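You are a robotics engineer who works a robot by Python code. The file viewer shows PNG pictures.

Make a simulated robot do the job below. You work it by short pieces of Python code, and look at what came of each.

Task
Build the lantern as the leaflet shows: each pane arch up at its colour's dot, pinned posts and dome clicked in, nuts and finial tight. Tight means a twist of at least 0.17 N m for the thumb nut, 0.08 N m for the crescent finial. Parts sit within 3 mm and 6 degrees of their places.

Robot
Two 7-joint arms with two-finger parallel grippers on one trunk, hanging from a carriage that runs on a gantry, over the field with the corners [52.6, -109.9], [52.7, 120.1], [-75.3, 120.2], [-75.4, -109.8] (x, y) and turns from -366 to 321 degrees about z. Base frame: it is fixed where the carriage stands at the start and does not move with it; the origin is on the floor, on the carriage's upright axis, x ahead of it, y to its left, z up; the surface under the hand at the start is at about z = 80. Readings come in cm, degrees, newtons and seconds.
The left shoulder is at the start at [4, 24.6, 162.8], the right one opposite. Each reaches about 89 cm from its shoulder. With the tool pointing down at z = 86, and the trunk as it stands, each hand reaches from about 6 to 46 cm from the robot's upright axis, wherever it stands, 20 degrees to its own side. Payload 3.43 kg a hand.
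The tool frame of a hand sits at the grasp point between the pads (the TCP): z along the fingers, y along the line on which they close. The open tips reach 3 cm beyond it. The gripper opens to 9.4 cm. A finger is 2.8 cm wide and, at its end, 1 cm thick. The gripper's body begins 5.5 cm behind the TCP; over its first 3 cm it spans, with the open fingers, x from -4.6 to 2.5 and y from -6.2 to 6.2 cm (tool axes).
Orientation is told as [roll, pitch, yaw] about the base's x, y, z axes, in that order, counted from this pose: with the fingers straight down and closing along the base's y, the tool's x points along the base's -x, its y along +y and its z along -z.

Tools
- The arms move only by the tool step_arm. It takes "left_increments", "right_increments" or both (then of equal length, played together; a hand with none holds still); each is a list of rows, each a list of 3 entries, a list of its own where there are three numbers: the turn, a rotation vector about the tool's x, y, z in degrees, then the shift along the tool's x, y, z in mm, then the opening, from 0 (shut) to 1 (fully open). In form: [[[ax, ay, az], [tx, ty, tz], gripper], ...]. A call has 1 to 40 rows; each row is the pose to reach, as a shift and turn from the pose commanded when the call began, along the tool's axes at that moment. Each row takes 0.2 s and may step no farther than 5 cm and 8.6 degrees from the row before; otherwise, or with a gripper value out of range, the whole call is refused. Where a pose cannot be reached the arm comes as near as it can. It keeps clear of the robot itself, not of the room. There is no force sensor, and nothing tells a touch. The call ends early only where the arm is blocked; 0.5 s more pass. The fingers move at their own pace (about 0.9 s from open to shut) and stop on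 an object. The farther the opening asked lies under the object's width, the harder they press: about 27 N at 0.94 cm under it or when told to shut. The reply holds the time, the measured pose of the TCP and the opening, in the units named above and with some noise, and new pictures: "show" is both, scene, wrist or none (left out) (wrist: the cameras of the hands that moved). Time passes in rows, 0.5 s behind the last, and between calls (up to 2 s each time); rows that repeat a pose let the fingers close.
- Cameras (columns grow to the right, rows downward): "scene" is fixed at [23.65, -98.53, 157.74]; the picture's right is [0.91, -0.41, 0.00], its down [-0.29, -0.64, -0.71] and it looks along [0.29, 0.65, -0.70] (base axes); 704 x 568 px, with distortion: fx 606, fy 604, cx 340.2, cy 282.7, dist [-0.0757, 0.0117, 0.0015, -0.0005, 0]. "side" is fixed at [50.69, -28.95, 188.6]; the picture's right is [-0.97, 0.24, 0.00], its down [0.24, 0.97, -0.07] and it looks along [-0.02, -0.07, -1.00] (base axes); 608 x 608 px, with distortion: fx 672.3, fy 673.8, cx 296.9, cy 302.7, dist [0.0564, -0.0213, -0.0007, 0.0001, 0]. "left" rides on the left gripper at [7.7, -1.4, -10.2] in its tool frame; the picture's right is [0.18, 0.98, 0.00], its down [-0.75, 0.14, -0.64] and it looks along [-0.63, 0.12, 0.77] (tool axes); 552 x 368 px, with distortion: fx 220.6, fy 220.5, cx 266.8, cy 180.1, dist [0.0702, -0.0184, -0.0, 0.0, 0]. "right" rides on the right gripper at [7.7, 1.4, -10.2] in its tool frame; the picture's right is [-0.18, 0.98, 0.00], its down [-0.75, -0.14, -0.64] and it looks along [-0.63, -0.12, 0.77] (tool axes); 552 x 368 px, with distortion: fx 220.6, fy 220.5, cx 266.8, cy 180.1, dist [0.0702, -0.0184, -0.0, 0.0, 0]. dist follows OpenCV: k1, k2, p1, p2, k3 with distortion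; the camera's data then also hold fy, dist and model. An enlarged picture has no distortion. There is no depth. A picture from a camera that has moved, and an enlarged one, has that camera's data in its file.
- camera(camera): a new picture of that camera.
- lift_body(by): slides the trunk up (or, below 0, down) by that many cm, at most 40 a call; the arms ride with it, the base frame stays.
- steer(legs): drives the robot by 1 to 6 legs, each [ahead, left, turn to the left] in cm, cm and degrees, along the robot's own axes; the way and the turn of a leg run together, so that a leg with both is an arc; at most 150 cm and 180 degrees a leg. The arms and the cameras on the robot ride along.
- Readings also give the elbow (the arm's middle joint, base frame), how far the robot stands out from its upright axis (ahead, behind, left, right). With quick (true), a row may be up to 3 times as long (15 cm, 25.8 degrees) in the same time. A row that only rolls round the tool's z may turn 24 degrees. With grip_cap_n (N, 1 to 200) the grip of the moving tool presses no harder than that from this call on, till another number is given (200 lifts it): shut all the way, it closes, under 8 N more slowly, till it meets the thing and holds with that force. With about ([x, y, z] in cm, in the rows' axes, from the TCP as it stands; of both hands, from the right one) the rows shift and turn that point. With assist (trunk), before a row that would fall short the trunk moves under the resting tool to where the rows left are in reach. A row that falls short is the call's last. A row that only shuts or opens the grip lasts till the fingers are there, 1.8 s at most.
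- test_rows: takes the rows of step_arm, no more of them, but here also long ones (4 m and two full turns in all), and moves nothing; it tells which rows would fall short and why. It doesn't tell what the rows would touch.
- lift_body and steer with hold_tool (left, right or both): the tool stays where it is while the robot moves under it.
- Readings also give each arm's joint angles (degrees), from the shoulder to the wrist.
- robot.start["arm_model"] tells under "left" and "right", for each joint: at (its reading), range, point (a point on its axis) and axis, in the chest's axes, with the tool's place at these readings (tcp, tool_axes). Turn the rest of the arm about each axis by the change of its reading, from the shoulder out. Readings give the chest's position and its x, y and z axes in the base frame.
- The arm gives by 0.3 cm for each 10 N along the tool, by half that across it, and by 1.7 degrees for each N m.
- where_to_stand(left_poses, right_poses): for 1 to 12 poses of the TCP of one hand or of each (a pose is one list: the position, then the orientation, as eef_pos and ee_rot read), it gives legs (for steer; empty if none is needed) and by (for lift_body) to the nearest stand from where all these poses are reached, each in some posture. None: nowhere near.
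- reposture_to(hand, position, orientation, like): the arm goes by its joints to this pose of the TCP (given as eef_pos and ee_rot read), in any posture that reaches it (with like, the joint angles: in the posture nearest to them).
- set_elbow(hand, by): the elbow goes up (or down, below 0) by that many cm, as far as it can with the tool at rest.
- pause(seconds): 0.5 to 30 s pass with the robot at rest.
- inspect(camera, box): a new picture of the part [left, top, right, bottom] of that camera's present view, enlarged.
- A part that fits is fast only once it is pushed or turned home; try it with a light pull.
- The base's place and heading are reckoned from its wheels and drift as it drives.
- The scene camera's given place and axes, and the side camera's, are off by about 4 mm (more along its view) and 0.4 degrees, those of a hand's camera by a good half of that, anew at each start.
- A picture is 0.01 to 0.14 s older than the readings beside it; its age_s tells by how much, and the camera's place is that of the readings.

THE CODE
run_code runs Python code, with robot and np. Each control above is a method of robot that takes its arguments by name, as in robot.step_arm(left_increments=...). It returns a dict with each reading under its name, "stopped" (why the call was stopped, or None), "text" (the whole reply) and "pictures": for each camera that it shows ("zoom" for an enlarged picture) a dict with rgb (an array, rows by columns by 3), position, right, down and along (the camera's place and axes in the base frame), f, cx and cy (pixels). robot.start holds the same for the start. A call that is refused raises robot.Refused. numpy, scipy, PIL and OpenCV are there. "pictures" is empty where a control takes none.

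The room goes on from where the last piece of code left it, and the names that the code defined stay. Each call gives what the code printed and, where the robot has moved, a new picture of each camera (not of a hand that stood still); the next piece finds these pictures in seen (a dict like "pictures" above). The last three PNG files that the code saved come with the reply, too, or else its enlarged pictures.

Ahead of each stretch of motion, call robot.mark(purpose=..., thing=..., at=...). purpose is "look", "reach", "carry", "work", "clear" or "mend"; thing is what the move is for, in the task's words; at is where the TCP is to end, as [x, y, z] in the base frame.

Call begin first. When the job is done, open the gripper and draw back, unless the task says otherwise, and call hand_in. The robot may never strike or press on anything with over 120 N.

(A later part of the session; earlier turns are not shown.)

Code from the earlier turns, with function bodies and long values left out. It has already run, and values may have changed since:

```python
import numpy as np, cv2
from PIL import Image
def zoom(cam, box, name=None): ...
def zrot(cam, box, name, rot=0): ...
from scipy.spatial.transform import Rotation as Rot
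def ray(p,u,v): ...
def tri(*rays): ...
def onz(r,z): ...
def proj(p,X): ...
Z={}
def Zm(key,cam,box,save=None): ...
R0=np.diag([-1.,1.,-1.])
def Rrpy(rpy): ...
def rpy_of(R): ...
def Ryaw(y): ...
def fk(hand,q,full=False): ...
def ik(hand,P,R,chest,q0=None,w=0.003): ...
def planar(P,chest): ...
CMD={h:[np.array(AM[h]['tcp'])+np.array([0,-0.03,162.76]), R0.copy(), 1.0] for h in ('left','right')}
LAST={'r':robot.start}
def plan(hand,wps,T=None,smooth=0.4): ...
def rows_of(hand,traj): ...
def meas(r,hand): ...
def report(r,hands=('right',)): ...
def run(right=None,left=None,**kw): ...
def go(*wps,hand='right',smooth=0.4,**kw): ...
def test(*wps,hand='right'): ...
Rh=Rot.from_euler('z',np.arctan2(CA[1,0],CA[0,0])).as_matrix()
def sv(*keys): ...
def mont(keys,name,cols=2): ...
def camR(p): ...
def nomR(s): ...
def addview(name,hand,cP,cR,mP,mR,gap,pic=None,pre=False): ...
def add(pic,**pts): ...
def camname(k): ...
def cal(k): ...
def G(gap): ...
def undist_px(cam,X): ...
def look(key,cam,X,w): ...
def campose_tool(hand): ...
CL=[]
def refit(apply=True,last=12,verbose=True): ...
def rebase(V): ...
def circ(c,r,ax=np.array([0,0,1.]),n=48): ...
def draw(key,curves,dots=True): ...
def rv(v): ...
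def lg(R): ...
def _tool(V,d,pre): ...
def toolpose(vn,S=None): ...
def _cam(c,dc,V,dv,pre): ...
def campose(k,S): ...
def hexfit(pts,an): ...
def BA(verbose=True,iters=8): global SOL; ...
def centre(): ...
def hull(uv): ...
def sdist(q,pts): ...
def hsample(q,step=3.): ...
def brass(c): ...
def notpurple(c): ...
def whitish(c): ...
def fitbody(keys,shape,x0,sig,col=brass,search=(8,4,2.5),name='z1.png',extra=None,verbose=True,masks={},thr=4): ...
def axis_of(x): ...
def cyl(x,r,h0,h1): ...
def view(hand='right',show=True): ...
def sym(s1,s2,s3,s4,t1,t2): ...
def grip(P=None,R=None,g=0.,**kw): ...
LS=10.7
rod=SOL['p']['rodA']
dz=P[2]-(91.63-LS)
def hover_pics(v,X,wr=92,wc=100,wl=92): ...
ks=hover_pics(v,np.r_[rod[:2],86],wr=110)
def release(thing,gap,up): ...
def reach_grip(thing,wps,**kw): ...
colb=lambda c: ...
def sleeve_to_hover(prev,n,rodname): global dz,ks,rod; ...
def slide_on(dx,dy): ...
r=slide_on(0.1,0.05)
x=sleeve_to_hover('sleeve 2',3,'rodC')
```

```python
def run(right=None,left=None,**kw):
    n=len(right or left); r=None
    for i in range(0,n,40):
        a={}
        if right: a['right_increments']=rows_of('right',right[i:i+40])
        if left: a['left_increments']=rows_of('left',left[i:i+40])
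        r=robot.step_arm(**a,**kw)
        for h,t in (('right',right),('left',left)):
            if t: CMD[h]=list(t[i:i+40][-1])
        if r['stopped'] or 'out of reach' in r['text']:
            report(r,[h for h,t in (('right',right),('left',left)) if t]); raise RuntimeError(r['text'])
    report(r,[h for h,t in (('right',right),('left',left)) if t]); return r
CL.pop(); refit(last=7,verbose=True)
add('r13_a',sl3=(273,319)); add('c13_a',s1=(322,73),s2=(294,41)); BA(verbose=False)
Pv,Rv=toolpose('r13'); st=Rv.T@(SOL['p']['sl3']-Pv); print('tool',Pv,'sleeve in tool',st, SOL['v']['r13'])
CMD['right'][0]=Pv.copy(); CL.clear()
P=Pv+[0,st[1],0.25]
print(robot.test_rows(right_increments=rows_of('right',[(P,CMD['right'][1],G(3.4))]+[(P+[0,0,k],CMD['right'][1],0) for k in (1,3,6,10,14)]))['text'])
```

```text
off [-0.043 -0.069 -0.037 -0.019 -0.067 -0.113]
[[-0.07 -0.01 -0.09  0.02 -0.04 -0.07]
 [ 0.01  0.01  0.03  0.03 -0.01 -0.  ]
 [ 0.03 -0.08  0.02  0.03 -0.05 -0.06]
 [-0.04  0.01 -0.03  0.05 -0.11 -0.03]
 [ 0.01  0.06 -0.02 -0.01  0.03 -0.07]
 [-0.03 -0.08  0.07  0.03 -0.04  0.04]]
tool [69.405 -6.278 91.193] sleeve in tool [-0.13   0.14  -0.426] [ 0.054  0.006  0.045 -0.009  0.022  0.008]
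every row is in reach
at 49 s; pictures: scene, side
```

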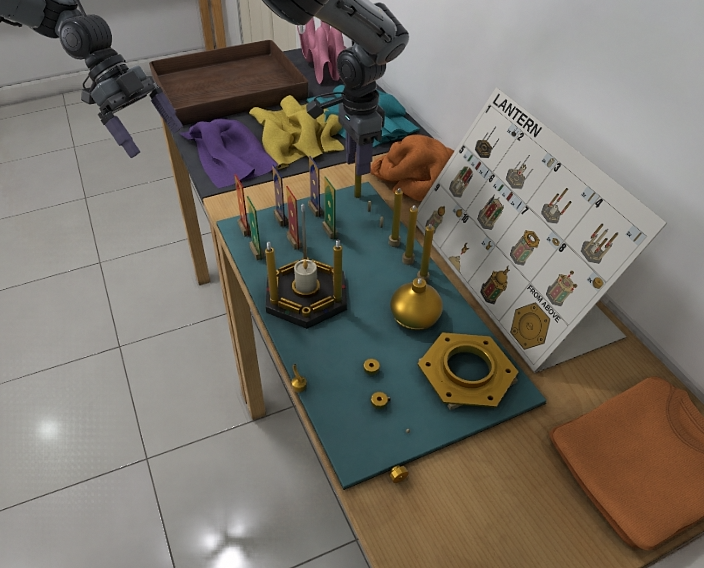

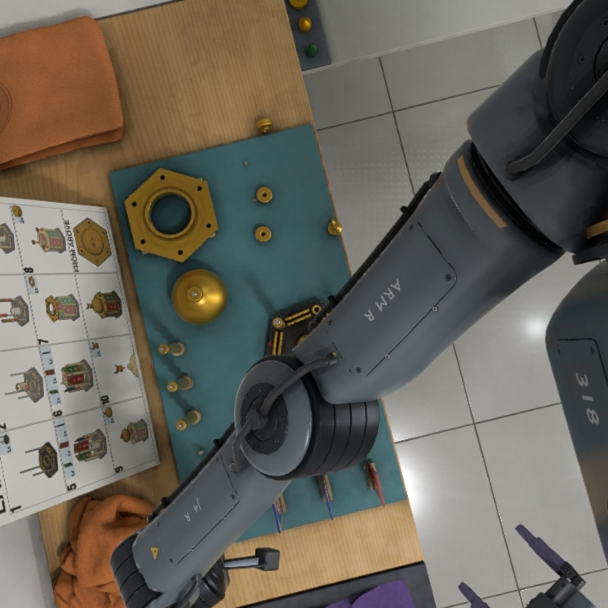

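```python
r=grip(P); view(); assert 1.2<r['right_finger_gap']<1.5
rod=SOL['p']['rodC']; Pg=P.copy(); dz=Pg[2]-(91.63-LS); H=np.array([rod[0]-0.13,rod[1],rod[2]+0.6+dz])
robot.mark(purpose='carry',thing='sleeve 3',at=[rod[0],rod[1],83.55+dz])
d=(H-Pg)[:2]; d/=np.linalg.norm(d)
wps=[dict(P=Pg+[0,0,3],v=6),dict(P=Pg+[0,0,12],v=18),dict(P=np.r_[Pg[:2]+5*d,H[2]+1.0]),dict(P=H+[0,0,2.0]),dict(P=H,v=4)]
test(*wps)
r=go(*wps); v=view()
ks=hover_pics(v,rod+[0,0,2.5]); Pv,Rv=toolpose(v)
x=fitbody(ks,lambda x:[cyl(x,0.7,0,LS)],[*(Pv+Rv@[-0.13,0,dz]),0,0],[.2,.2,.2,1,1],col=colb,extra=[circ(rod,0.2,n=12),circ(rod-[0,0,1],0.3,n=12)])
print(rod-x[:3])
```

```text
t=49.4 right pos [69.52 -5.99 91.35] rot [0.0, -0.1, 0.0] gap 1.33 | meas-cmd [ 0.11  0.15 -0.09] [ 0.01 -0.05  0.11] | q [48.8, -20.4, -76.2, 15.0, -53.9, -33.2, 109.5] chest [23.87, -13.93, 152.18] stopped None
r14 read-cmd [ 0.06  0.09 -0.07] [0.05 0.06 0.04]
16 rows
right hand would fall short: row 10, 11, 12, 13, 14, 15, 16 (row 10: joint 5, 7 at its end (1 is at the shoulder); short by 2.3 cm and 1.0 degrees; another posture of the arm reaches the last pose; with assist the robot looks for a place from which the rows are in reach)
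t=51.8 right pos [ 60.69 -14.36 108.2 ] rot [0.2, 0.2, 0.0] gap 1.31 | meas-cmd [9.6  8.45 1.15] [0.21 0.25 0.11] | q [65.9, 12.3, -93.0, 95.7, -83.9, -24.0, 172.9] chest [23.88, -13.92, 152.16] stopped None
Traceback (most recent call last):
  File "code38", line 8, in <module>
    r=go(*wps); v=view()
  File "code15", line 49, in go
    return run(**{hand:plan(hand,wps,smooth=smooth)},**kw)
  File "code37", line 12, in run
    report(r,[h for h,t in (('right',right),('left',left)) if t]); raise RuntimeError(r['text'])
                                                                   ^^^^^^^^^^^^^^^^^^^^^^^^^^^^^
RuntimeError: time_s: 51.8
left_eef_pos: [31.84, 5.05, 100.14]
left_ee_rot: [0.0, -40.0, -59.7]
left_finger_gap: 9.38
left_joint angles: [-62.6, 0.9, 20.4, 122.4, -60.4, -21.3, -21.8]
left_elbow: [-0.76, 11.98, 134.29]
right_eef_pos: [60.69, -14.36, 108.2]
right_ee_rot: [0.2, 0.2, 0.0]
right_finger_gap: 1.31
right_joint angles: [65.9, 12.3, -93.0, 95.7, -83.9, -24.0, 172.9]
right_elbow: [58.75, -42.8, 138.21]
right hand out of reach, approached as far as the arm can: row 10 (row 10: joint 5, 7 at its end (1 is at the shoulder); short by 2.3 cm and 0.0 degrees)
right joints allow a turn about the tool's z of: [0.0, -360.0]
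trunk travel left (down, up): [-67.6, 10.5]
robot x, y, heading: [23.95, -13.59, -0.0]
stands out: [45.7, 32.2, 41.0, 34.5]
chest position: [23.88, -13.92, 152.16]
chest axes: [[1.0, 0.0038, 0.0001], [-0.0038, 1.0, 0.0001], [-0.0001, -0.0001, 1.0]]
at 52 s; pictures: scene, right, side
```

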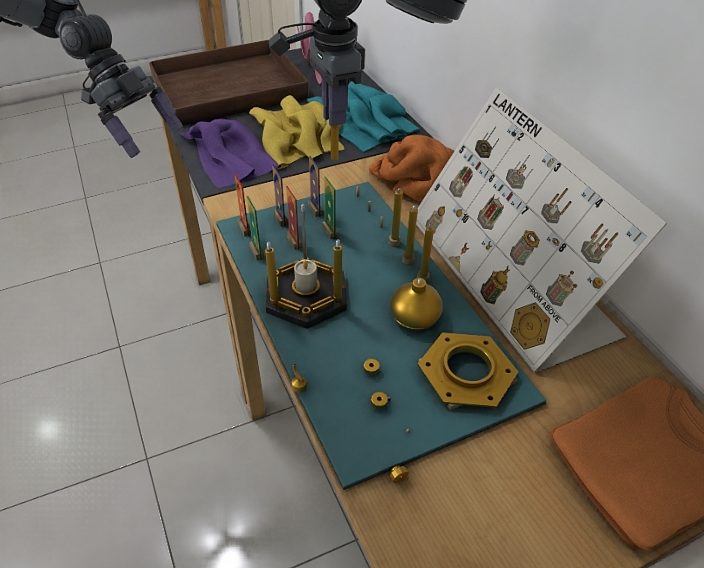

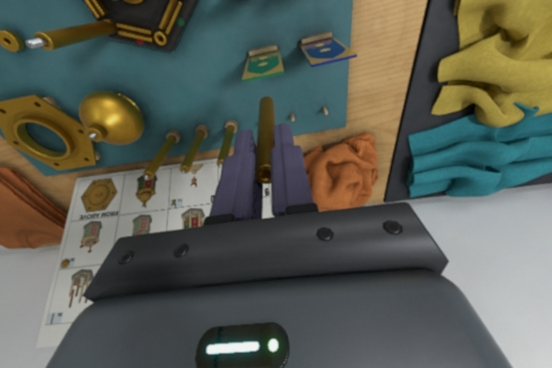

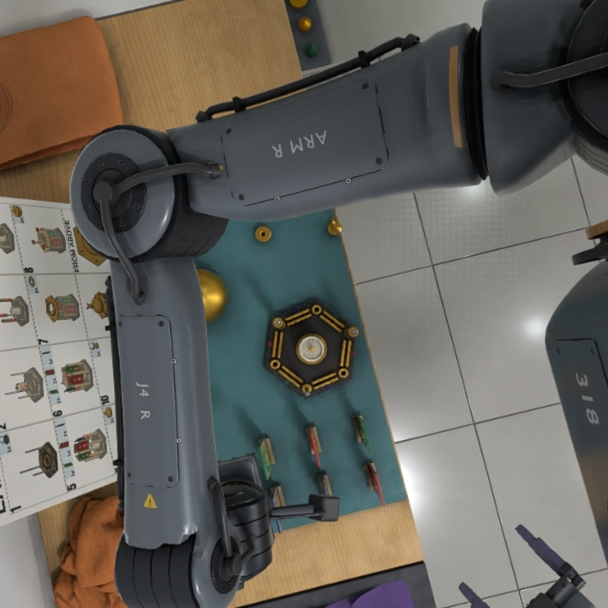

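```python
robot.mark(purpose='mend',thing='sleeve 3',at=[60.7,-14.4,108.2])
r=robot.set_elbow(hand='right',by=-20); print(r['text'])
def resync():
    r=LAST['r']; p,R=meas(r,'right'); cp,cr=campose_tool('right')
    CMD['right'][0]=(p+cp)/2; CMD['right'][1]=Rot.from_matrix(np.array([cr,R])).mean().as_matrix(); CL.clear(); print('CMD',CMD['right'][0],rpy_of(CMD['right'][1]))
LAST['r']=r; resync()
_run=run
def run(right=None,left=None,check=True,**kw):
    n=len(right or left)
    if check and n>2:
        a={}
        for h,t in (('right',right),('left',left)):
            if t: a[h+'_increments']=rows_of(h,t if n<=40 else t[::-1][::int(np.ceil(n/40))][::-1])
        tx=robot.test_rows(**a)['text']
        if 'fall short' in tx: raise RuntimeError('not run: '+tx)
    return _run(right,left,**kw)
test(dict(P=H+[0,0,2.0]),dict(P=H,v=4),dict(P=H-[0,0,13],v=9))
```

```text
time_s: 52.2
left_eef_pos: [31.83, 5.02, 100.13]
left_ee_rot: [0.0, -40.0, -59.7]
left_finger_gap: 9.38
left_joint angles: [-62.6, 0.9, 20.3, 122.4, -60.4, -21.3, -21.8]
left_elbow: [-0.76, 11.98, 134.29]
right_eef_pos: [60.69, -14.36, 108.19]
right_ee_rot: [0.2, 0.2, 0.0]
right_finger_gap: 1.31
right_joint angles: [65.9, 12.3, -93.0, 95.7, -83.9, -24.0, 172.9]
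right_elbow: [58.75, -42.8, 138.21]
right hand out of reach, approached as far as the arm can: row 1
trunk travel left (down, up): [-67.6, 10.5]
robot x, y, heading: [23.95, -13.6, -0.0]
stands out: [45.7, 32.2, 40.9, 34.5]
chest position: [23.87, -13.93, 152.16]
chest axes: [[1.0, 0.0038, 0.0], [-0.0038, 1.0, 0.0], [0.0, 0.0, 1.0]]
CMD [ 60.7   -14.411 108.184] [ 0.212  0.233 -0.049]
15 rows
right hand would fall short: row 1, 2, 3, 4, 5, 6, 7, 8 (row 1: joint 5, 7 at its end (1 is at the shoulder); short by 0.7 cm and 0.0 degrees; another posture of the arm reaches the last pose; with assist the robot looks for a place from which the rows are in reach)
at 52 s; pictures: scene, side
```

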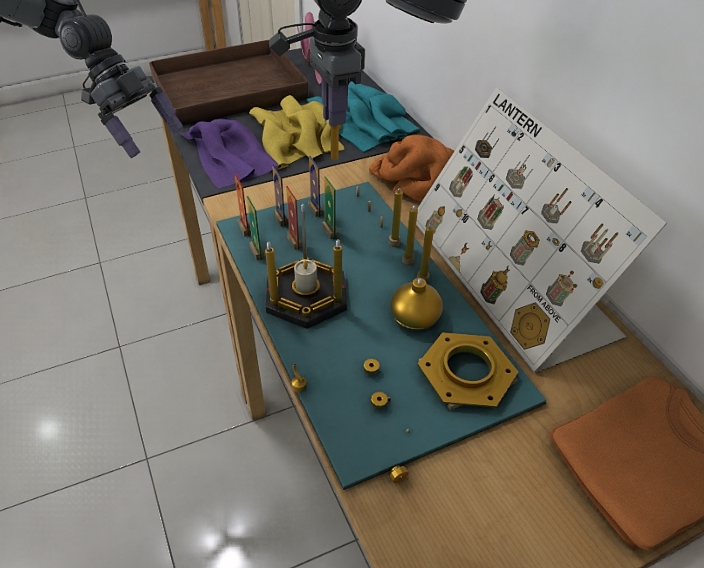

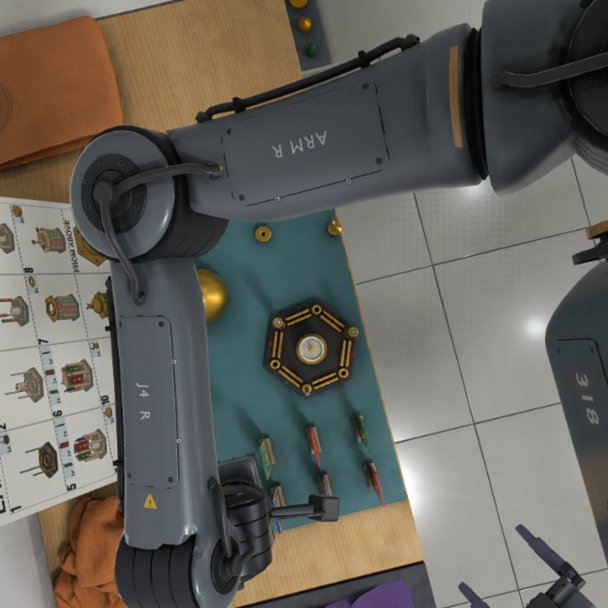

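```python
q=np.array(LAST['r']['right_joint angles']); chest=np.array([23.95,-13.97,152.25])
def FKw(q):
    p,R,pts=fk('right',q,True); return Rh@p+chest,Rh@R,(Rh@pts.T).T+chest
qq=q.copy(); P_,R_,pts=FKw(qq); print(P_,pts[3])
def jac(q):
    p,R,_=FKw(q); J=np.zeros((6,7))
    for i in range(7):
        d=q.copy(); d[i]+=0.01; p2,R2,_=FKw(d); J[:,i]=np.r_[p2-p,lg(R2@R.T)]/0.01
    return J
prev=None
for i in range(260):
    J=jac(qq); n=np.linalg.svd(J)[2][-1]
    if prev is None:
        if FKw(qq+n)[2][3][2]>FKw(qq)[2][3][2]: n=-n
    elif n@prev<0: n=-n
    prev=n; qq=qq+n
    p,R,pts=FKw(qq); qq=qq+np.linalg.pinv(jac(qq))@np.r_[P_-p,lg(R_@R.T)]
    if i%20==0: print(qq.round(0),pts[3].round(1))
Pe=H+[0,0,5]
qe,e,el=ik('right',Rh.T@(Pe-chest),Rh.T@Ryaw(0),np.zeros(3),q0=[-10,5,-30,120,0,-100,35]); print(qe,e)
for s_ in np.linspace(0,1,11):
    p,R,pts=FKw(q+(qe-q)*s_); print(p.round(1),(p+R@[0,0,dz]).round(1),rpy_of(R).round(0))
```

```text
[ 60.638 -14.41  108.245] [ 58.815 -42.628 138.319]
[ 65.  12. -92.  96. -84. -24. 173.] [ 58.7 -42.6 138.1]
[ 56.  12. -80.  93. -94. -33. 170.] [ 56.4 -42.4 133.9]
[  47.    9.  -69.   91. -103.  -41.  169.] [ 53.8 -41.2 130.2]
[  40.    5.  -57.   88. -114.  -50.  169.] [ 51.1 -39.  127.3]
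[  34.   -0.  -48.   85. -126.  -59.  173.] [ 48.8 -36.1 125.4]
[  30.   -6.  -40.   81. -139.  -66.  180.] [ 47.  -33.  124.6]
[  28.  -11.  -36.   78. -153.  -71.  191.] [ 45.9 -30.3 124.5]
[  27.  -15.  -33.   76. -167.  -74.  204.] [ 45.  -28.2 124.7]
[  25.  -18.  -32.   75. -181.  -74.  218.] [ 44.  -26.5 124.7]
[  23.  -21.  -31.   76. -195.  -73.  231.] [ 42.6 -25.  124.7]
[  20.  -24.  -29.   78. -209.  -70.  244.] [ 40.7 -23.5 124.5]
[  15.  -28.  -25.   82. -224.  -65.  254.] [ 38.4 -21.5 124.7]
[  11.  -34.  -19.   86. -237.  -57.  261.] [ 36.  -18.7 125.8]
[ -14.408    9.592  -32.95   130.639   -0.004 -112.      34.383] 0.9531181912037395
[ 60.6 -14.4 108.2] [ 60.6 -14.4  97.7] [0. 0. 0.]
[ 58.4  -7.8 108.4] [58.9 -5.4 98.2] [12. -5.  9.]
[ 57.1  -2.6 110.1] [ 58.4   1.6 100.6] [ 21. -13.  13.]
[ 57.    0.6 112.6] [ 59.3   6.  103.9] [ 27. -21.  12.]
[ 57.8   1.6 115. ] [ 61.3   7.4 107. ] [ 30. -28.   8.]
[ 59.2   0.5 116.7] [ 63.6   5.9 108.8] [ 29. -32.   4.]
[ 60.2  -2.6 117.1] [ 65.3   1.8 109. ] [ 25. -32.   1.]
[ 60.3  -7.1 116.3] [ 65.3  -4.  107.6] [ 18. -30.  -0.]
[ 58.9 -12.4 114.8] [ 63.  -10.6 105.3] [ 10. -23.  -1.]
[ 55.7 -17.8 112.9] [ 58.1 -17.1 102.7] [  4. -13.  -0.]
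[ 51.  -22.9 111.4] [ 51.2 -22.7 100.9] [ 1. -1. -0.]
at 52 s; pictures: none, as the robot has not moved
```

```python
Pe=H+[0,0,2.5]
for q0 in ([-14,9,-33,128,0,-105,35],[0,20,-45,126,-20,-100,60],[15,30,-55,126,-40,-90,90],[25,35,-60,126,-55,-75,110]):
    qe,e,el=ik('right',Rh.T@(Pe-chest),Rh.T@Ryaw(0),np.zeros(3),q0=q0); pr=[FKw(q+(qe-q)*s_) for s_ in np.linspace(0,1,21)]
    foot=np.array([p+R@[0,0,dz] for p,R,_ in pr]); print(qe.round(0),round(e,2),(Rh@el+chest).round(0),'foot min z',foot[:,2].min().round(1),'max y',foot[:,1].max().round(1),'tilt',max(np.degrees(np.arccos(-R[2,2])) for _,R,_ in pr).round(0))
```

```text
code41:5: RuntimeWarning: invalid value encountered in arccos
  foot=np.array([p+R@[0,0,dz] for p,R,_ in pr]); print(qe.round(0),round(e,2),(Rh@el+chest).round(0),'foot min z',foot[:,2].min().round(1),'max y',foot[:,1].max().round(1),'tilt',max(np.degrees(np.arccos(-R[2,2])) for _,R,_ in pr).round(0))
[ -14.   10.  -33.  127.   -0. -110.   34.] 0.0 [ 22. -43. 119.] foot min z 97.6 max y 7.2 tilt 41.0
[ -15.    8.  -31.  127.   -4. -110.   36.] 0.0 [ 22. -42. 119.] foot min z 97.6 max y 7.5 tilt 41.0
[ -17.    5.  -28.  127.   -9. -110.   38.] 0.0 [ 21. -40. 119.] foot min z 97.7 max y 7.9 tilt 41.0
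[ 57.  34. -90. 120. -81. -32. 169.] 4.24 [ 53. -55. 136.] foot min z 96.9 max y -14.4 tilt 5.0
at 52 s; pictures: none, as the robot has not moved
```

```python
robot.mark(purpose='mend',thing='sleeve 3',at=Pe.round(2).tolist())
r=robot.reposture_to(hand='right',position=Pe.round(2).tolist(),orientation=[0,0,0],like=[-14,14,-36,127,6,-108,34]); print(r['text'])
CMD['right'][0]=Pe.round(2); CMD['right'][1]=Ryaw(0); CL.clear(); report(r); v=view()
ks=hover_pics(v,rod+[0,0,3],wr=110); Pv,Rv=toolpose(v)
x=fitbody(ks,lambda x:[cyl(x,0.7,0,LS)],[*(Pv+Rv@[-0.13,0,dz]),0,0],[.2,.2,.2,1,1],col=colb,extra=[circ(rod,0.2,n=12),circ(rod-[0,0,1],0.3,n=12)])
print(rod-x[:3])
```

```text
Traceback (most recent call last):
  File "code42", line 3, in <module>
    r=robot.reposture_to(hand='right',position=Pe.round(2).tolist(),orientation=[0,0,0],like=[-14,14,-36,127,6,-108,34]); print(r['text'])
Refused: it found no way there; nothing moved
at 52 s; pictures: scene, side
```

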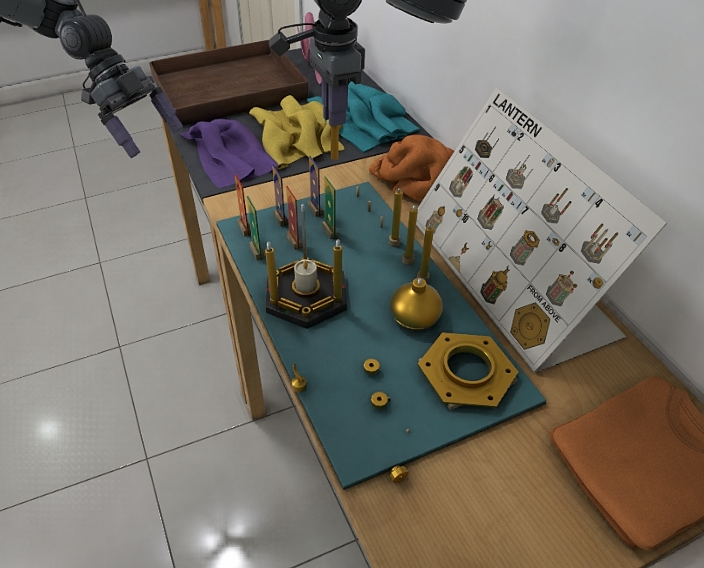

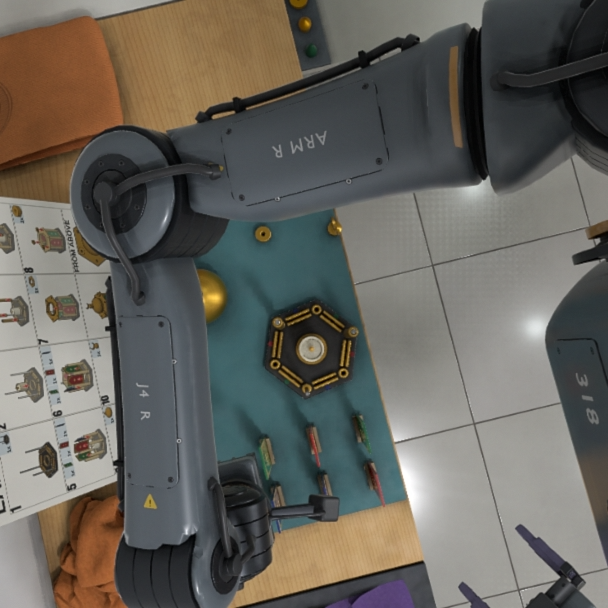

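```python
def evalrep(Pe,rpy,q0):
    qe,e,el=ik('right',Rh.T@(np.array(Pe)-chest),Rh.T@Rrpy(rpy),np.zeros(3),q0=q0); pr=[FKw(q+(qe-q)*s_) for s_ in np.linspace(0,1,21)]
    T_=np.array([p for p,R,_ in pr]); foot=np.array([p+R@[0,0,dz] for p,R,_ in pr]); a_,b_=T_[0],T_[-1]
    u=np.clip((T_-a_)@(b_-a_)/max((b_-a_)@(b_-a_),1e-6),0,1); dev=np.linalg.norm(T_-(a_+u[:,None]*(b_-a_)),axis=1).max()
    print(Pe,rpy,qe.round(0),round(e,2),(Rh@el+chest).round(0),'dev',dev.round(1),'foot min z',foot[:,2].min().round(1),'tilt',np.round(max(np.degrees(np.arccos(min(1,-R[2,2]))) for _,R,_ in pr))); return qe
for Pe_,rpy in (([51,-22.8,109.5],[0,0,0]),([60,-15,108.5],[0,0,0]),([60,-15,108.5],[0,-25,0]),([58,-17,110],[0,-25,30]),([60,-15,108.5],[15,-25,0]),([55,-19,109],[0,-15,0])):
    evalrep(Pe_,rpy,[5,8,-35,105,-10,-80,45])
# self-motion with the tool leaning
def selfmotion(q,P_,R_,n_=200):
    qq=q.copy()
    for _ in range(30):
        p,R,pts=FKw(qq); e=np.r_[P_-p,np.degrees(Rot.from_matrix(R_@R.T).as_rotvec())]; qq=qq+np.linalg.pinv(jac(qq))@(e*0.3)
    prev=None; out=[]
    for i in range(n_):
        n=np.linalg.svd(jac(qq))[2][-1]
        if prev is None:
            if FKw(qq+n)[2][3][2]>FKw(qq)[2][3][2]: n=-n
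        elif n@prev<0: n=-n
        prev=n; qq=qq+n; p,R,pts=FKw(qq); qq=qq+np.linalg.pinv(jac(qq))@np.r_[P_-p,lg(R_@R.T)]
        if i%25==0: print('  ',qq.round(0),pts[3].round(1))
selfmotion(q,np.array([60.7,-14.4,108.2]),Rrpy([0,-20,10]))
```

```text
[51, -22.8, 109.5] [0, 0, 0] [ -15.    8.  -32.  128.   -3. -110.   36.] 0.0 [ 22. -42. 119.] dev 17.5 foot min z 97.6 tilt 41.0
[60, -15, 108.5] [0, 0, 0] [   1.   -3.  -34.  107.   -6. -109.   40.] 0.0 [ 31. -35. 119.] dev 19.8 foot min z 97.7 tilt 40.0
[60, -15, 108.5] [0, -25, 0] [ 12.  19. -57. 115. -20. -92.  79.] 0.0 [ 37. -47. 120.] dev 11.1 foot min z 97.3 tilt 35.0
[58, -17, 110] [0, -25, 30] [ -9.  14. -37. 124. -11. -84.  22.] 0.0 [ 25. -45. 119.] dev 17.1 foot min z 97.5 tilt 43.0
[60, -15, 108.5] [15, -25, 0] [ -5.  15. -40. 119. -11. -77.  52.] 0.0 [ 28. -46. 119.] dev 16.5 foot min z 97.5 tilt 43.0
[55, -19, 109] [0, -15, 0] [ -4.  16. -43. 124. -14. -99.  60.] 0.0 [ 28. -46. 119.] dev 14.0 foot min z 97.4 tilt 37.0
   [  66.   14. -100.  107.  -78.  -47.  171.] [ 58.5 -43.8 138.1]
   [ 53.  16. -85. 105. -89. -55. 166.] [ 54.9 -44.6 132.2]
   [  40.   13.  -70.  103. -100.  -65.  162.] [ 50.6 -43.4 127.3]
   [  30.    8.  -56.  100. -114.  -74.  163.] [ 46.5 -40.5 123.7]
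   [  25.    1.  -49.   97. -132.  -80.  173.] [ 44.2 -36.9 122.4]
   [  24.   -3.  -48.   93. -150.  -83.  190.] [ 43.5 -34.5 122.2]
   [  23.   -6.  -50.   91. -167.  -85.  208.] [ 43.  -32.9 122.3]
   [  22.   -7.  -53.   91. -183.  -85.  227.] [ 42.3 -32.  122.1]
at 52 s; pictures: none, as the robot has not moved
```

```python
done=None
for Pe_,rpy,like in (([55,-19,109],[0,-15,0],[-4,16,-43,124,-14,-99,60]),([58,-16,109],[0,-25,0],[10,20,-56,118,-20,-92,78])):
    try:
        robot.mark(purpose='mend',thing='sleeve 3',at=Pe_)
        r=robot.reposture_to(hand='right',position=Pe_,orientation=rpy,like=like); done=(Pe_,rpy); print(r['text']); break
    except robot.Refused as e: print('refused',e)
if done:
    CMD['right'][0]=np.array(done[0],float); CMD['right'][1]=Rrpy(done[1]); CL.clear(); report(r); view()
```

```text
refused it found no way there; nothing moved
refused it found no way there; nothing moved
at 52 s; pictures: scene, side
```

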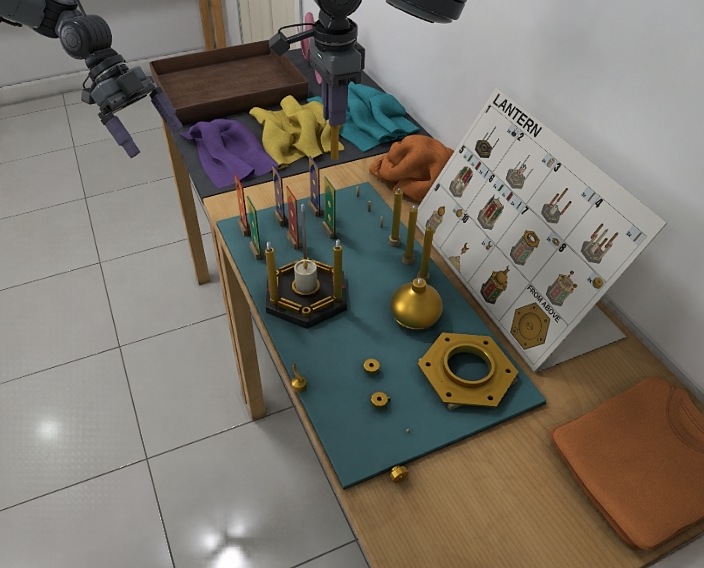

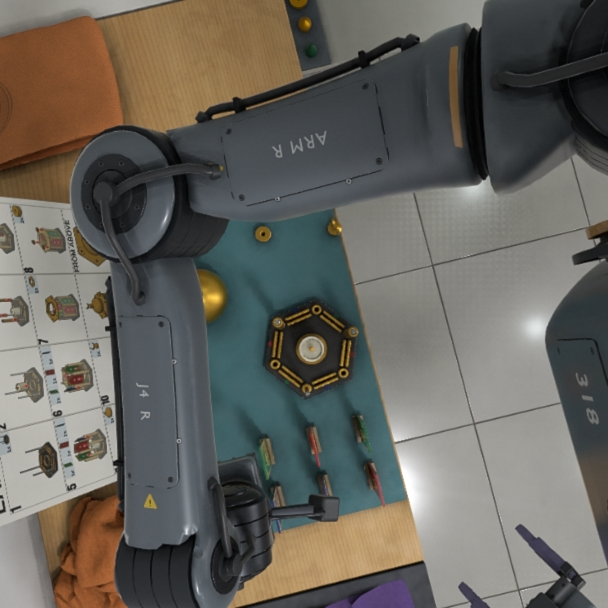

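```python
def simik(q,traj):
    q=q.copy(); out=[]
    for P_,R_,_ in traj:
        for _ in range(4):
            p,R,_2=FKw(q); q=q+np.linalg.pinv(jac(q))@np.r_[P_-p,np.degrees(Rot.from_matrix(R_@R.T).as_rotvec())]
        out.append(q.copy())
    return np.array(out)
def tst(t):
    s=t if len(t)<=40 else t[::-1][::int(np.ceil(len(t)/40))][::-1]
    return robot.test_rows(right_increments=rows_of('right',s))['text']
qe=evalrep([51,-22.8,109.5],[0,0,0],[-14,10,-33,127,0,-110,34])
for sc in (1.0,0.7,0.5):
    wps=[]
    P0_,R0_,_=CMD['right']
    for s_ in np.linspace(0.125,1,8):
        p,R,_=FKw(q+(qe-q)*s_); pl=P0_+(H+[0,0,2.5]-P0_)*s_
        wps.append(dict(P=pl+(p-pl)*(sc if s_<1 else 0),R=Rot.from_rotvec(Rot.from_matrix(R@R0.T).as_rotvec()*(sc if s_<1 else 0)).as_matrix()@R0))
    t=plan('right',wps+[dict(P=H-[0,0,13])]); print(sc,len(t),tst(t)); print(simik(q,t)[::4].round(0))
```

```text
[51, -22.8, 109.5] [0, 0, 0] [ -14.   10.  -33.  128.    0. -110.   34.] 0.0 [ 22. -43. 119.] dev 17.2 foot min z 97.6 tilt 41.0
1.0 18 right hand would fall short: row 10, 11, 12, 13, 14, 15 (row 10: joint 5, 7 at its end (1 is at the shoulder); short by 2.0 cm and 4.0 degrees; another posture of the arm reaches the last pose; with assist the robot looks for a place from which the rows are in reach)
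[[ 65.  12. -93.  96. -82. -25. 172.]
 [ 60.  12. -93. 105. -56. -38. 150.]
 [ 59.  13. -88. 114. -75. -58. 170.]
 [ 55.  24. -86. 120. -96. -37. 186.]
 [ 41.  27. -90. 100. -71. -46. 155.]]
0.7 15 right hand would fall short: row 7, 8, 9, 10, 11 (row 7: joint 5, 7 at its end (1 is at the shoulder); short by 1.5 cm and 3.0 degrees; another posture of the arm reaches the last pose; with assist the robot looks for a place from which the rows are in reach)
[[  65.   12.  -93.   97.  -82.  -25.  172.]
 [  63.   14.  -93.  110.  -65.  -43.  163.]
 [  64.   21.  -95.  120.  -88.  -37.  188.]
 [  52.   27. -100.  106.  -71.  -40.  166.]]
0.5 13 right hand would fall short: row 5, 6, 7, 8, 9 (row 5: joint 5, 7 at its end (1 is at the shoulder); short by 0.9 cm and 2.0 degrees; another posture of the arm reaches the last pose; with assist the robot looks for a place from which the rows are in reach)
[[  65.   12.  -93.   97.  -82.  -25.  172.]
 [  65.   16.  -94.  115.  -79.  -41.  179.]
 [  60.   26.  -98.  118.  -84.  -34.  182.]
 [  50.   25. -104.   99.  -62.  -40.  158.]]
at 52 s; pictures: scene, side
```

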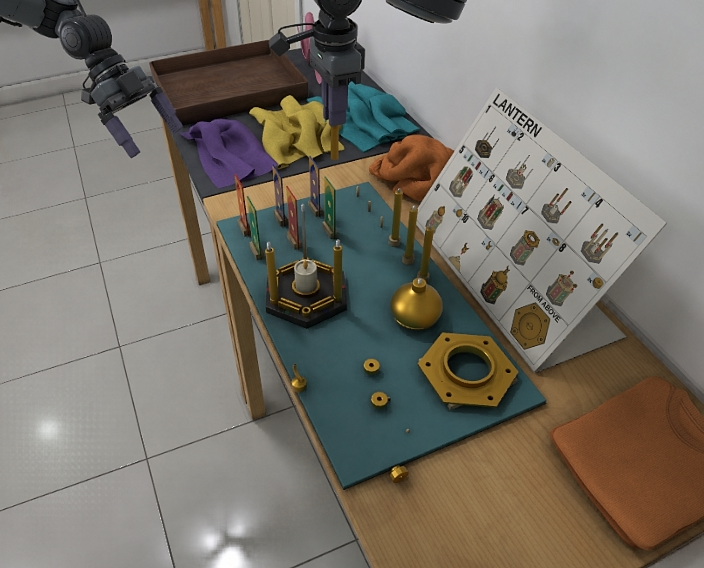

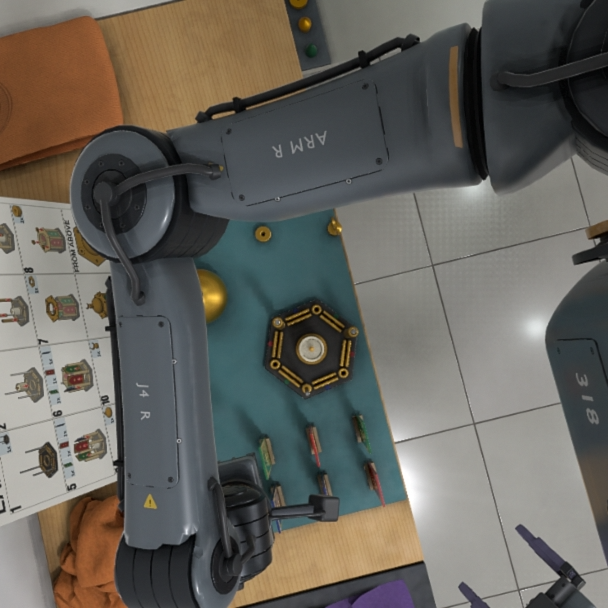

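```python
def selfmotion(q,P_,R_,n_=170):
    qq=q.copy()
    for _ in range(25):
        p,R,pts=FKw(qq); e=np.r_[P_-p,np.degrees(Rot.from_matrix(R_@R.T).as_rotvec())]; qq=qq+np.linalg.pinv(jac(qq))@(e*0.3)
    prev=None; out=[]
    for i in range(n_//2):
        n=np.linalg.svd(jac(qq))[2][-1]
        if prev is None:
            if FKw(qq+n)[2][3][2]>FKw(qq)[2][3][2]: n=-n
        elif n@prev<0: n=-n
        prev=n; qq=qq+2*n; p,R,pts=FKw(qq); qq=qq+np.linalg.pinv(jac(qq))@np.r_[P_-p,lg(R_@R.T)]
        out.append(np.r_[qq,pts[3][2]])
        if i>3 and out[-1][7]>out[-2][7]: break
    return np.array(out)
for rpy in ([15,-15,10],[20,-20,10],[25,-25,10],[30,-15,10],[30,0,10],[35,-20,10]):
    o=selfmotion(q,np.array([60,-14,108.5]),Rrpy(rpy)); print(rpy,'start',o[0].round(0),'minJ5',o[:,4].min().round(0),'end',o[-1].round(0))
```

```text
[15, -15, 10] start [ 60.  27. -93. 112. -60. -39. 148. 136.] minJ5 -112.0 end [   9.   -3.  -22.  103. -112.  -77.  125.  119.]
[20, -20, 10] start [ 58.  32. -94. 115. -47. -41. 137. 136.] minJ5 -80.0 end [ -3.  -1. -16. 111. -80. -74.  85. 118.]
[25, -25, 10] start [ 55.  37. -97. 117. -32. -40. 123. 136.] minJ5 -63.0 end [ -8.   2. -17. 115. -63. -65.  68. 118.]
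[30, -15, 10] start [ 54.  37. -89. 113. -42. -27. 129. 135.] minJ5 -95.0 end [  2.  -2. -11. 106. -95. -62.  97. 119.]
[30, 0, 10] start [ 55.  32. -85. 105. -57. -14. 139. 135.] minJ5 -115.0 end [  14.   -3.  -13.   93. -115.  -56.  124.  120.]
[35, -20, 10] start [ 51.  41. -91. 114. -32. -25. 119. 135.] minJ5 -85.0 end [ -3.  -0.  -9. 108. -85. -55.  82. 118.]
at 52 s; pictures: none, as the robot has not moved
```

```python
robot.mark(purpose='mend',thing='sleeve 3',at=[51,-22.8,109.5])
r=go(dict(P=[60,-12,109.5],R=Rrpy([18,-20,12])))
q=np.array(r['right_joint angles']); done=None
for Pe_,rpy,like in (([51.1,-22.8,109.5],[0,0,0],[-14,14,-36,127,6,-108,34]),([55,-19,109],[0,-15,0],[-4,16,-43,124,-14,-99,60])):
    evalrep(Pe_,rpy,like)
    try:
        r=robot.reposture_to(hand='right',position=Pe_,orientation=rpy,like=like); done=(Pe_,rpy); print(r['text']); break
    except robot.Refused as e: print('refused',e)
if done:
    CMD['right'][0]=np.array(done[0],float); CMD['right'][1]=Rrpy(done[1]); CL.clear(); report(r); view()
```

```text
t=54.1 right pos [ 59.82 -12.12 109.39] rot [18.2, -20.2, 12.4] gap 1.31 | meas-cmd [-0.18 -0.12 -0.11] [ 0.23 -0.16  0.47] | q [62.4, 27.3, -97.2, 114.2, -50.7, -40.6, 142.5] chest [23.87, -13.93, 152.25] stopped None
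[51.1, -22.8, 109.5] [0, 0, 0] [ -13.   12.  -36.  127.    6. -110.   32.] 0.0 [ 23. -44. 119.] dev 10.7 foot min z 99.0 tilt 44.0
refused it found no way there; nothing moved
[55, -19, 109] [0, -15, 0] [ -5.  16. -43. 124. -14. -99.  60.] 0.0 [ 28. -46. 119.] dev 8.3 foot min z 98.8 tilt 41.0
refused it found no way there; nothing moved
at 54 s; pictures: scene, right, side
```

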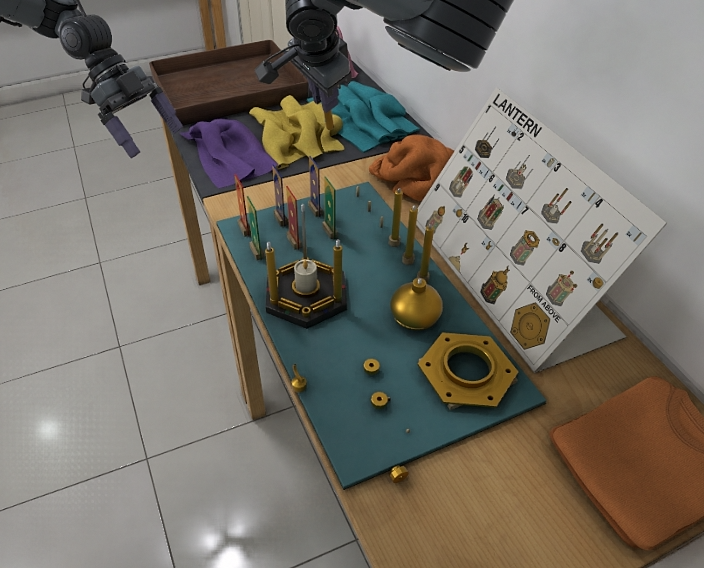

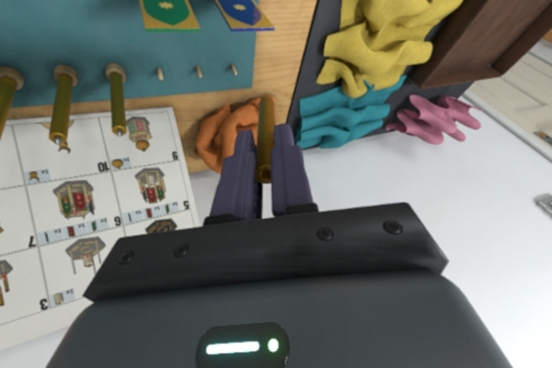

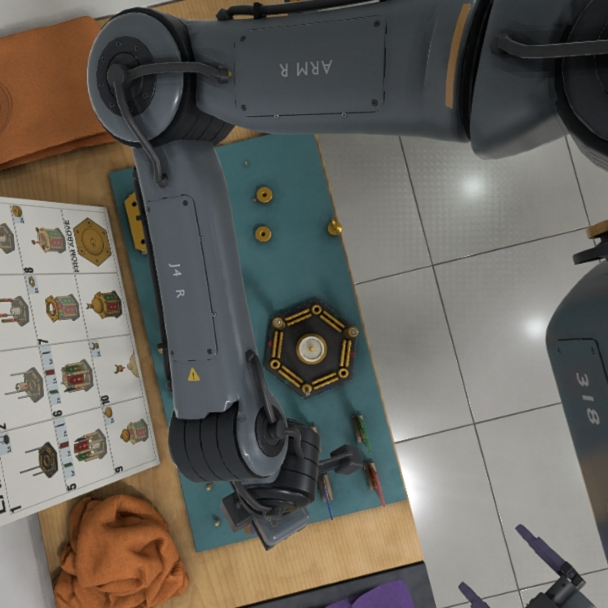

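```python
o=selfmotion(q,*CMD['right'][:2]); print(o[::6].round(0)); print(o[-1].round(1))
save=list(CMD['right'])
for idx in (len(o)//2,len(o)*3//4,-1):
    for via in ([],[dict(P=[53,-21,110],R=Rrpy([5,-28,10]))],[dict(P=[53,-21,110],R=Rrpy([25,-25,10]))],[dict(P=[53,-21,110],R=Rrpy([-5,-30,0]))]):
        t=plan('right',via+[dict(P=H+[0,0,1],R=Ryaw(0))]); s=simik(o[idx,:7],t); print(idx,len(via) and rpy_of(via[0]['R']).round(0),s[:,4].min().round(0),s[-1].round(0))
```

```text
[[ 61.  27. -96. 114. -52. -41. 143. 137.]
 [ 55.  28. -88. 113. -56. -43. 139. 134.]
 [ 48.  28. -80. 113. -60. -46. 135. 132.]
 [ 41.  27. -72. 113. -64. -49. 131. 129.]
 [ 35.  25. -65. 112. -68. -52. 127. 127.]
 [ 28.  23. -57. 112. -72. -55. 123. 125.]
 [ 23.  19. -50. 111. -76. -59. 119. 123.]
 [ 17.  15. -43. 111. -79. -62. 115. 121.]
 [ 12.  11. -36. 110. -83. -66. 110. 120.]
 [  7.   5. -29. 110. -85. -71. 105. 119.]
 [  3.  -0. -23. 109. -87. -75.  99. 119.]]
[  0.9  -3.6 -19.5 109.3 -87.6 -77.6  93.9 118.6]
32 0 -118.0 [  33.   21.  -63.  116. -118.  -46.  184.]
32 [  5. -28.  10.] -121.0 [  30.   20.  -60.  116. -121.  -47.  185.]
32 [ 25. -25.  10.] -115.0 [  34.   22.  -65.  117. -115.  -45.  184.]
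32 [ -5. -30.  -0.] -133.0 [  31.   20.  -61.  116. -121.  -47.  184.]
48 0 -130.0 [  25.   16.  -54.  115. -130.  -50.  187.]
48 [  5. -28.  10.] -94.0 [ -22.  -26.   -0.  122.  -72. -115.   61.]
48 [ 25. -25.  10.] -127.0 [  27.   18.  -56.  115. -127.  -49.  186.]
48 [ -5. -30.  -0.] -90.0 [ -22.  -15.   -9.  124.  -54. -112.   55.]
-1 0 -135.0 [  22.   14.  -50.  114. -135.  -52.  188.]
-1 [  5. -28.  10.] -86.0 [ -22.  -20.   -5.  123.  -62. -113.   58.]
-1 [ 25. -25.  10.] -132.0 [  24.   15.  -52.  115. -132.  -51.  187.]
-1 [ -5. -30.  -0.] -85.0 [ -22.  -13.  -10.  124.  -51. -111.   54.]
at 54 s; pictures: none, as the robot has not moved
```

```python
done=None
for Pe_,rpy,like in (([54,-24,112],[0,-12,0],[-4,12,-30,125,0,-100,35]),([57,-24,115],[0,-25,0],[4,12,-30,125,-10,-95,45]),([60,-22,118],[0,-30,0],[10,12,-30,120,-10,-90,45])):
    evalrep(Pe_,rpy,like)
    try:
        robot.mark(purpose='mend',thing='sleeve 3',at=Pe_)
        r=robot.reposture_to(hand='right',position=Pe_,orientation=rpy,like=like); done=(Pe_,rpy); print(r['text']); break
    except robot.Refused as e: print('refused',e)
if done:
    CMD['right'][0]=np.array(done[0],float); CMD['right'][1]=Rrpy(done[1]); CL.clear(); report(r); view()
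```

```text
[54, -24, 112] [0, -12, 0] [ -11.   17.  -35.  132.   -3. -104.   41.] 0.0 [ 24. -47. 119.] dev 10.4 foot min z 100.1 tilt 45.0
refused it found no way there; nothing moved
[57, -24, 115] [0, -25, 0] [ -5.  24. -38. 135. -16. -98.  60.] 0.0 [ 28. -50. 120.] dev 9.0 foot min z 100.1 tilt 44.0
refused it found no way there; nothing moved
[60, -22, 118] [0, -30, 0] [   3.   22.  -42.  134.  -18. -100.   64.] 0.0 [ 32. -49. 120.] dev 10.0 foot min z 100.1 tilt 45.0
refused it found no way there; nothing moved
at 54 s; pictures: scene, side
```

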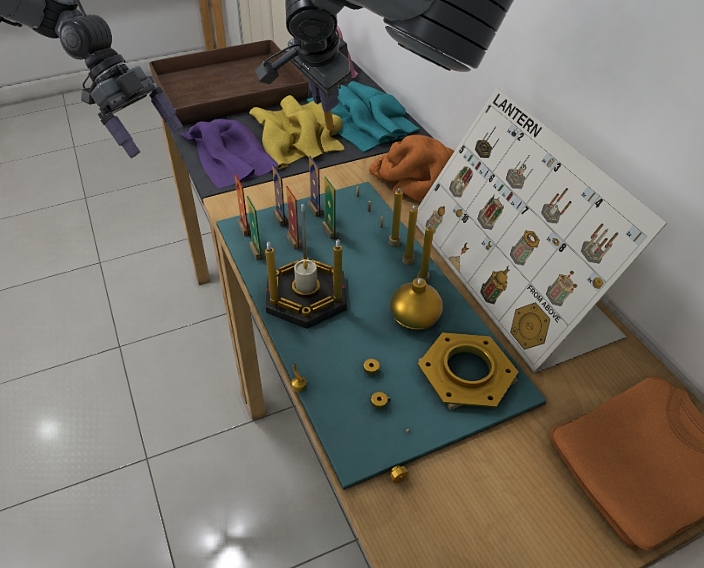

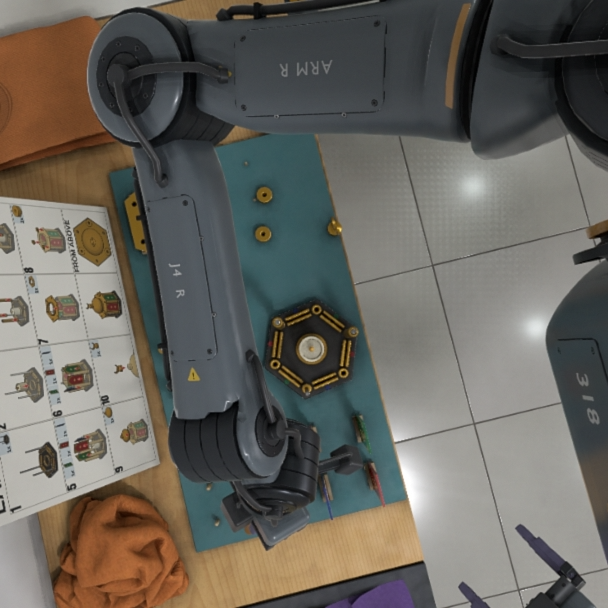

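```python
def jointpath(q1,q2,Pend,Rend,n=8):
    p0,R0_,_=FKw(q1); p1,R1_,_=FKw(q2); dp0=CMD['right'][0]-p0; dp1=Pend-p1; w=[]
    for s_ in np.linspace(1/n,1,n):
        p,R,_=FKw(q1+(q2-q1)*s_); w.append(dict(P=p+dp0*(1-s_)+dp1*s_,R=R))
    w[-1]=dict(P=Pend,R=Rend); return w
qe,e,el=ik('right',Rh.T@(H+[0,0,2]-chest),Rh.T@Ryaw(0),np.zeros(3),q0=[-14,10,-33,127,0,-110,34])
for zt in (124,122,120.5):
    q1=o[np.argmin(abs(o[:,7]-zt)),:7]; w=jointpath(q1,qe,H+[0,0,2],Ryaw(0)); t=plan('right',w); s=simik(q1,t)
    print(zt,q1.round(0),len(t),'minJ5',s[:,4].min().round(0),'end',s[-1].round(0)); print([rpy_of(x['R']).round(0).tolist() for x in w]); print([ (x['P']+x['R']@[0,0,dz]).round(0).tolist() for x in w])
```

```text
124 [ 26.  22. -55. 111. -73. -56. 122.] 9 minJ5 -120.0 end [  33.   21.  -62.  118. -120.  -44.  186.]
[[18.0, -25.0, 10.0], [17.0, -29.0, 8.0], [14.0, -30.0, 6.0], [10.0, -28.0, 4.0], [6.0, -24.0, 3.0], [3.0, -18.0, 2.0], [0.0, -10.0, 1.0], [0.0, 0.0, 0.0]]
[[64.0, -7.0, 102.0], [66.0, -7.0, 103.0], [66.0, -8.0, 103.0], [66.0, -11.0, 103.0], [64.0, -14.0, 102.0], [61.0, -18.0, 101.0], [57.0, -21.0, 99.0], [51.0, -23.0, 99.0]]
122 [ 20.  17. -46. 111. -77. -60. 117.] 8 minJ5 -150.0 end [  18.    7.  -44.  114. -150.  -54.  196.]
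[[17.0, -25.0, 10.0], [15.0, -27.0, 8.0], [12.0, -28.0, 6.0], [8.0, -26.0, 4.0], [5.0, -22.0, 3.0], [2.0, -16.0, 2.0], [0.0, -9.0, 1.0], [0.0, 0.0, 0.0]]
[[64.0, -7.0, 101.0], [66.0, -8.0, 102.0], [66.0, -10.0, 102.0], [65.0, -13.0, 102.0], [63.0, -16.0, 101.0], [60.0, -19.0, 100.0], [56.0, -21.0, 99.0], [51.0, -23.0, 99.0]]
120.5 [ 14.  13. -39. 110. -81. -64. 113.] 8 minJ5 -112.0 end [ -20.  -39.   10.  122.  -89. -122.   62.]
[[17.0, -24.0, 10.0], [14.0, -26.0, 8.0], [11.0, -26.0, 6.0], [7.0, -24.0, 5.0], [4.0, -20.0, 3.0], [1.0, -15.0, 2.0], [-0.0, -8.0, 1.0], [0.0, 0.0, 0.0]]
[[64.0, -8.0, 101.0], [65.0, -9.0, 101.0], [65.0, -11.0, 101.0], [65.0, -14.0, 101.0], [63.0, -17.0, 100.0], [60.0, -19.0, 99.0], [56.0, -21.0, 99.0], [51.0, -23.0, 99.0]]
at 54 s; pictures: none, as the robot has not moved
```

```python
save=list(CMD['right'])
def tilt(az,an,yaw=0): return rv(np.array([np.sin(np.radians(az)),-np.cos(np.radians(az)),0])*an)@Ryaw(yaw)
for Pm,az,an in (([60,-15,109],30,35),([60,-15,109],20,35),([60,-15,109],30,45),([60,-15,109],20,45),([60,-15,109],10,40)):
    CMD['right']=list(save); Rm=tilt(az,an,8); t=plan('right',[dict(P=Pm,R=Rm)]); q1=simik(q,t)[-1]
    o2=selfmotion(q1,np.array(Pm,float),Rm,220); CMD['right']=[np.array(Pm,float),Rm,0.]
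    for zt in (121,o2[:,7].min()+0.5):
        i=np.argmax(o2[:,7]<zt); t=plan('right',[dict(P=H+[0,0,2],R=Ryaw(0))]); s=simik(o2[i,:7],t)
        print(az,an,'q1',q1.round(0),'minJ5',o2[:i+1,4].min().round(0),'low',o2[i].round(0),'end',s[-1].round(0))
CMD['right']=save
```

```text
30 35 q1 [  60.   31. -104.  120.  -38.  -61.  139.] minJ5 -38.0 low [  4.  26. -54. 121.  -2. -70.  56. 121.] end [ -18.    2.  -25.  127.  -17. -110.   41.]
30 35 q1 [  60.   31. -104.  120.  -38.  -61.  139.] minJ5 -38.0 low [ -6.  18. -48. 121.  15. -70.  28. 119.] end [  -9.   16.  -42.  127.   17. -110.   28.]
20 35 q1 [  59.   25. -101.  118.  -56.  -67.  154.] minJ5 -56.0 low [ 10.  25. -70. 119.  39. -74.  26. 121.] end [   0.   23.  -55.  126.   39. -111.   20.]
20 35 q1 [  59.   25. -101.  118.  -56.  -67.  154.] minJ5 -56.0 low [  1.  16. -62. 118.  53. -70.   2. 119.] end [  20.   29.  -79.  124.   71. -117.   10.]
30 45 q1 [  66.   30. -125.  121.   13.  -64.  108.] minJ5 13.0 low [ -1.  28. -58. 121.  21. -57.  36. 121.] end [ -13.   12.  -35.  127.    5. -109.   33.]
30 45 q1 [  66.   30. -125.  121.   13.  -64.  108.] minJ5 13.0 low [ -8.  23. -51. 121.  20. -55.  28. 120.] end [  -8.   17.  -43.  127.   20. -110.   27.]
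20 45 q1 [  71.   23. -126.  120.   -8.  -74.  130.] minJ5 -7.0 low [  9.  26. -75. 118.  51. -60.  20. 121.] end [   9.   27.  -66.  125.   55. -114.   15.]
20 45 q1 [  71.   23. -126.  120.   -8.  -74.  130.] minJ5 -7.0 low [ -3.  20. -63. 118.  48. -56.   9. 119.] end [  29.   29.  -89.  122.   82. -120.    7.]
10 40 q1 [ 52.  20. -95. 114. -74. -80. 164.] minJ5 -73.0 low [ 51.  20. -94. 114. -73. -80. 162. 131.] end [ -22.  -25.   -2.  124.  -68. -116.   58.]
10 40 q1 [ 52.  20. -95. 114. -74. -80. 164.] minJ5 -73.0 low [ 49.  22. -93. 115. -66. -81. 153. 131.] end [ -22.  -27.   -0.  124.  -71. -117.   59.]
at 54 s; pictures: none, as the robot has not moved
```

```python
robot.mark(purpose='mend',thing='sleeve 3',at=[60,-15,109])
r=go(dict(P=[60,-15,109],R=tilt(30,38,8)))
by=120.7-r['right_elbow'][2]; print(r['right_elbow'])
r=robot.set_elbow(hand='right',by=round(by,1)); report(r); print(r['right_elbow'], 'reach' in r['text'])
q=np.array(r['right_joint angles']); view()
t=plan('right',[dict(P=H+[0,0,2],R=Ryaw(0)),dict(P=H,v=4),dict(P=H-[0,0,13],v=9)]); print(simik(q,t)[::3].round(0)); print(tst(t))
```

```text
t=55.5 right pos [ 60.   -14.94 109.1 ] rot [16.5, -35.0, 3.1] gap 1.31 | meas-cmd [0.   0.06 0.1 ] [ 0.16 -0.18  0.35] | q [61.8, 31.8, -109.8, 120.8, -22.4, -63.2, 129.1] chest [23.86, -13.92, 152.24] stopped None
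[54.51, -53.82, 137.3]
t=57.9 right pos [ 60.02 -14.97 109.07] rot [16.3, -35.0, 3.1] gap 1.31 | meas-cmd [0.02 0.03 0.07] [-0.   -0.19  0.24] | q [1.0, 26.3, -55.7, 121.1, 10.5, -65.9, 44.0] chest [23.89, -13.94, 152.23] stopped None
[30.37, -51.41, 120.67] False
r15 read-cmd [-0.    0.06  0.02] [ 0.08 -0.18  0.24]
[[  -0.   25.  -53.  122.    8.  -69.   45.]
 [ -13.   12.  -35.  126.   -5.  -94.   40.]
 [ -16.    8.  -31.  126.   -4. -108.   36.]
 [ -17.    9.  -31.  121.   -4. -102.   36.]
 [ -17.   10.  -31.  113.   -4.  -93.   37.]
 [ -16.   10.  -32.  105.   -4.  -86.   37.]]
every row is in reach
at 58 s; pictures: scene, right, side
```

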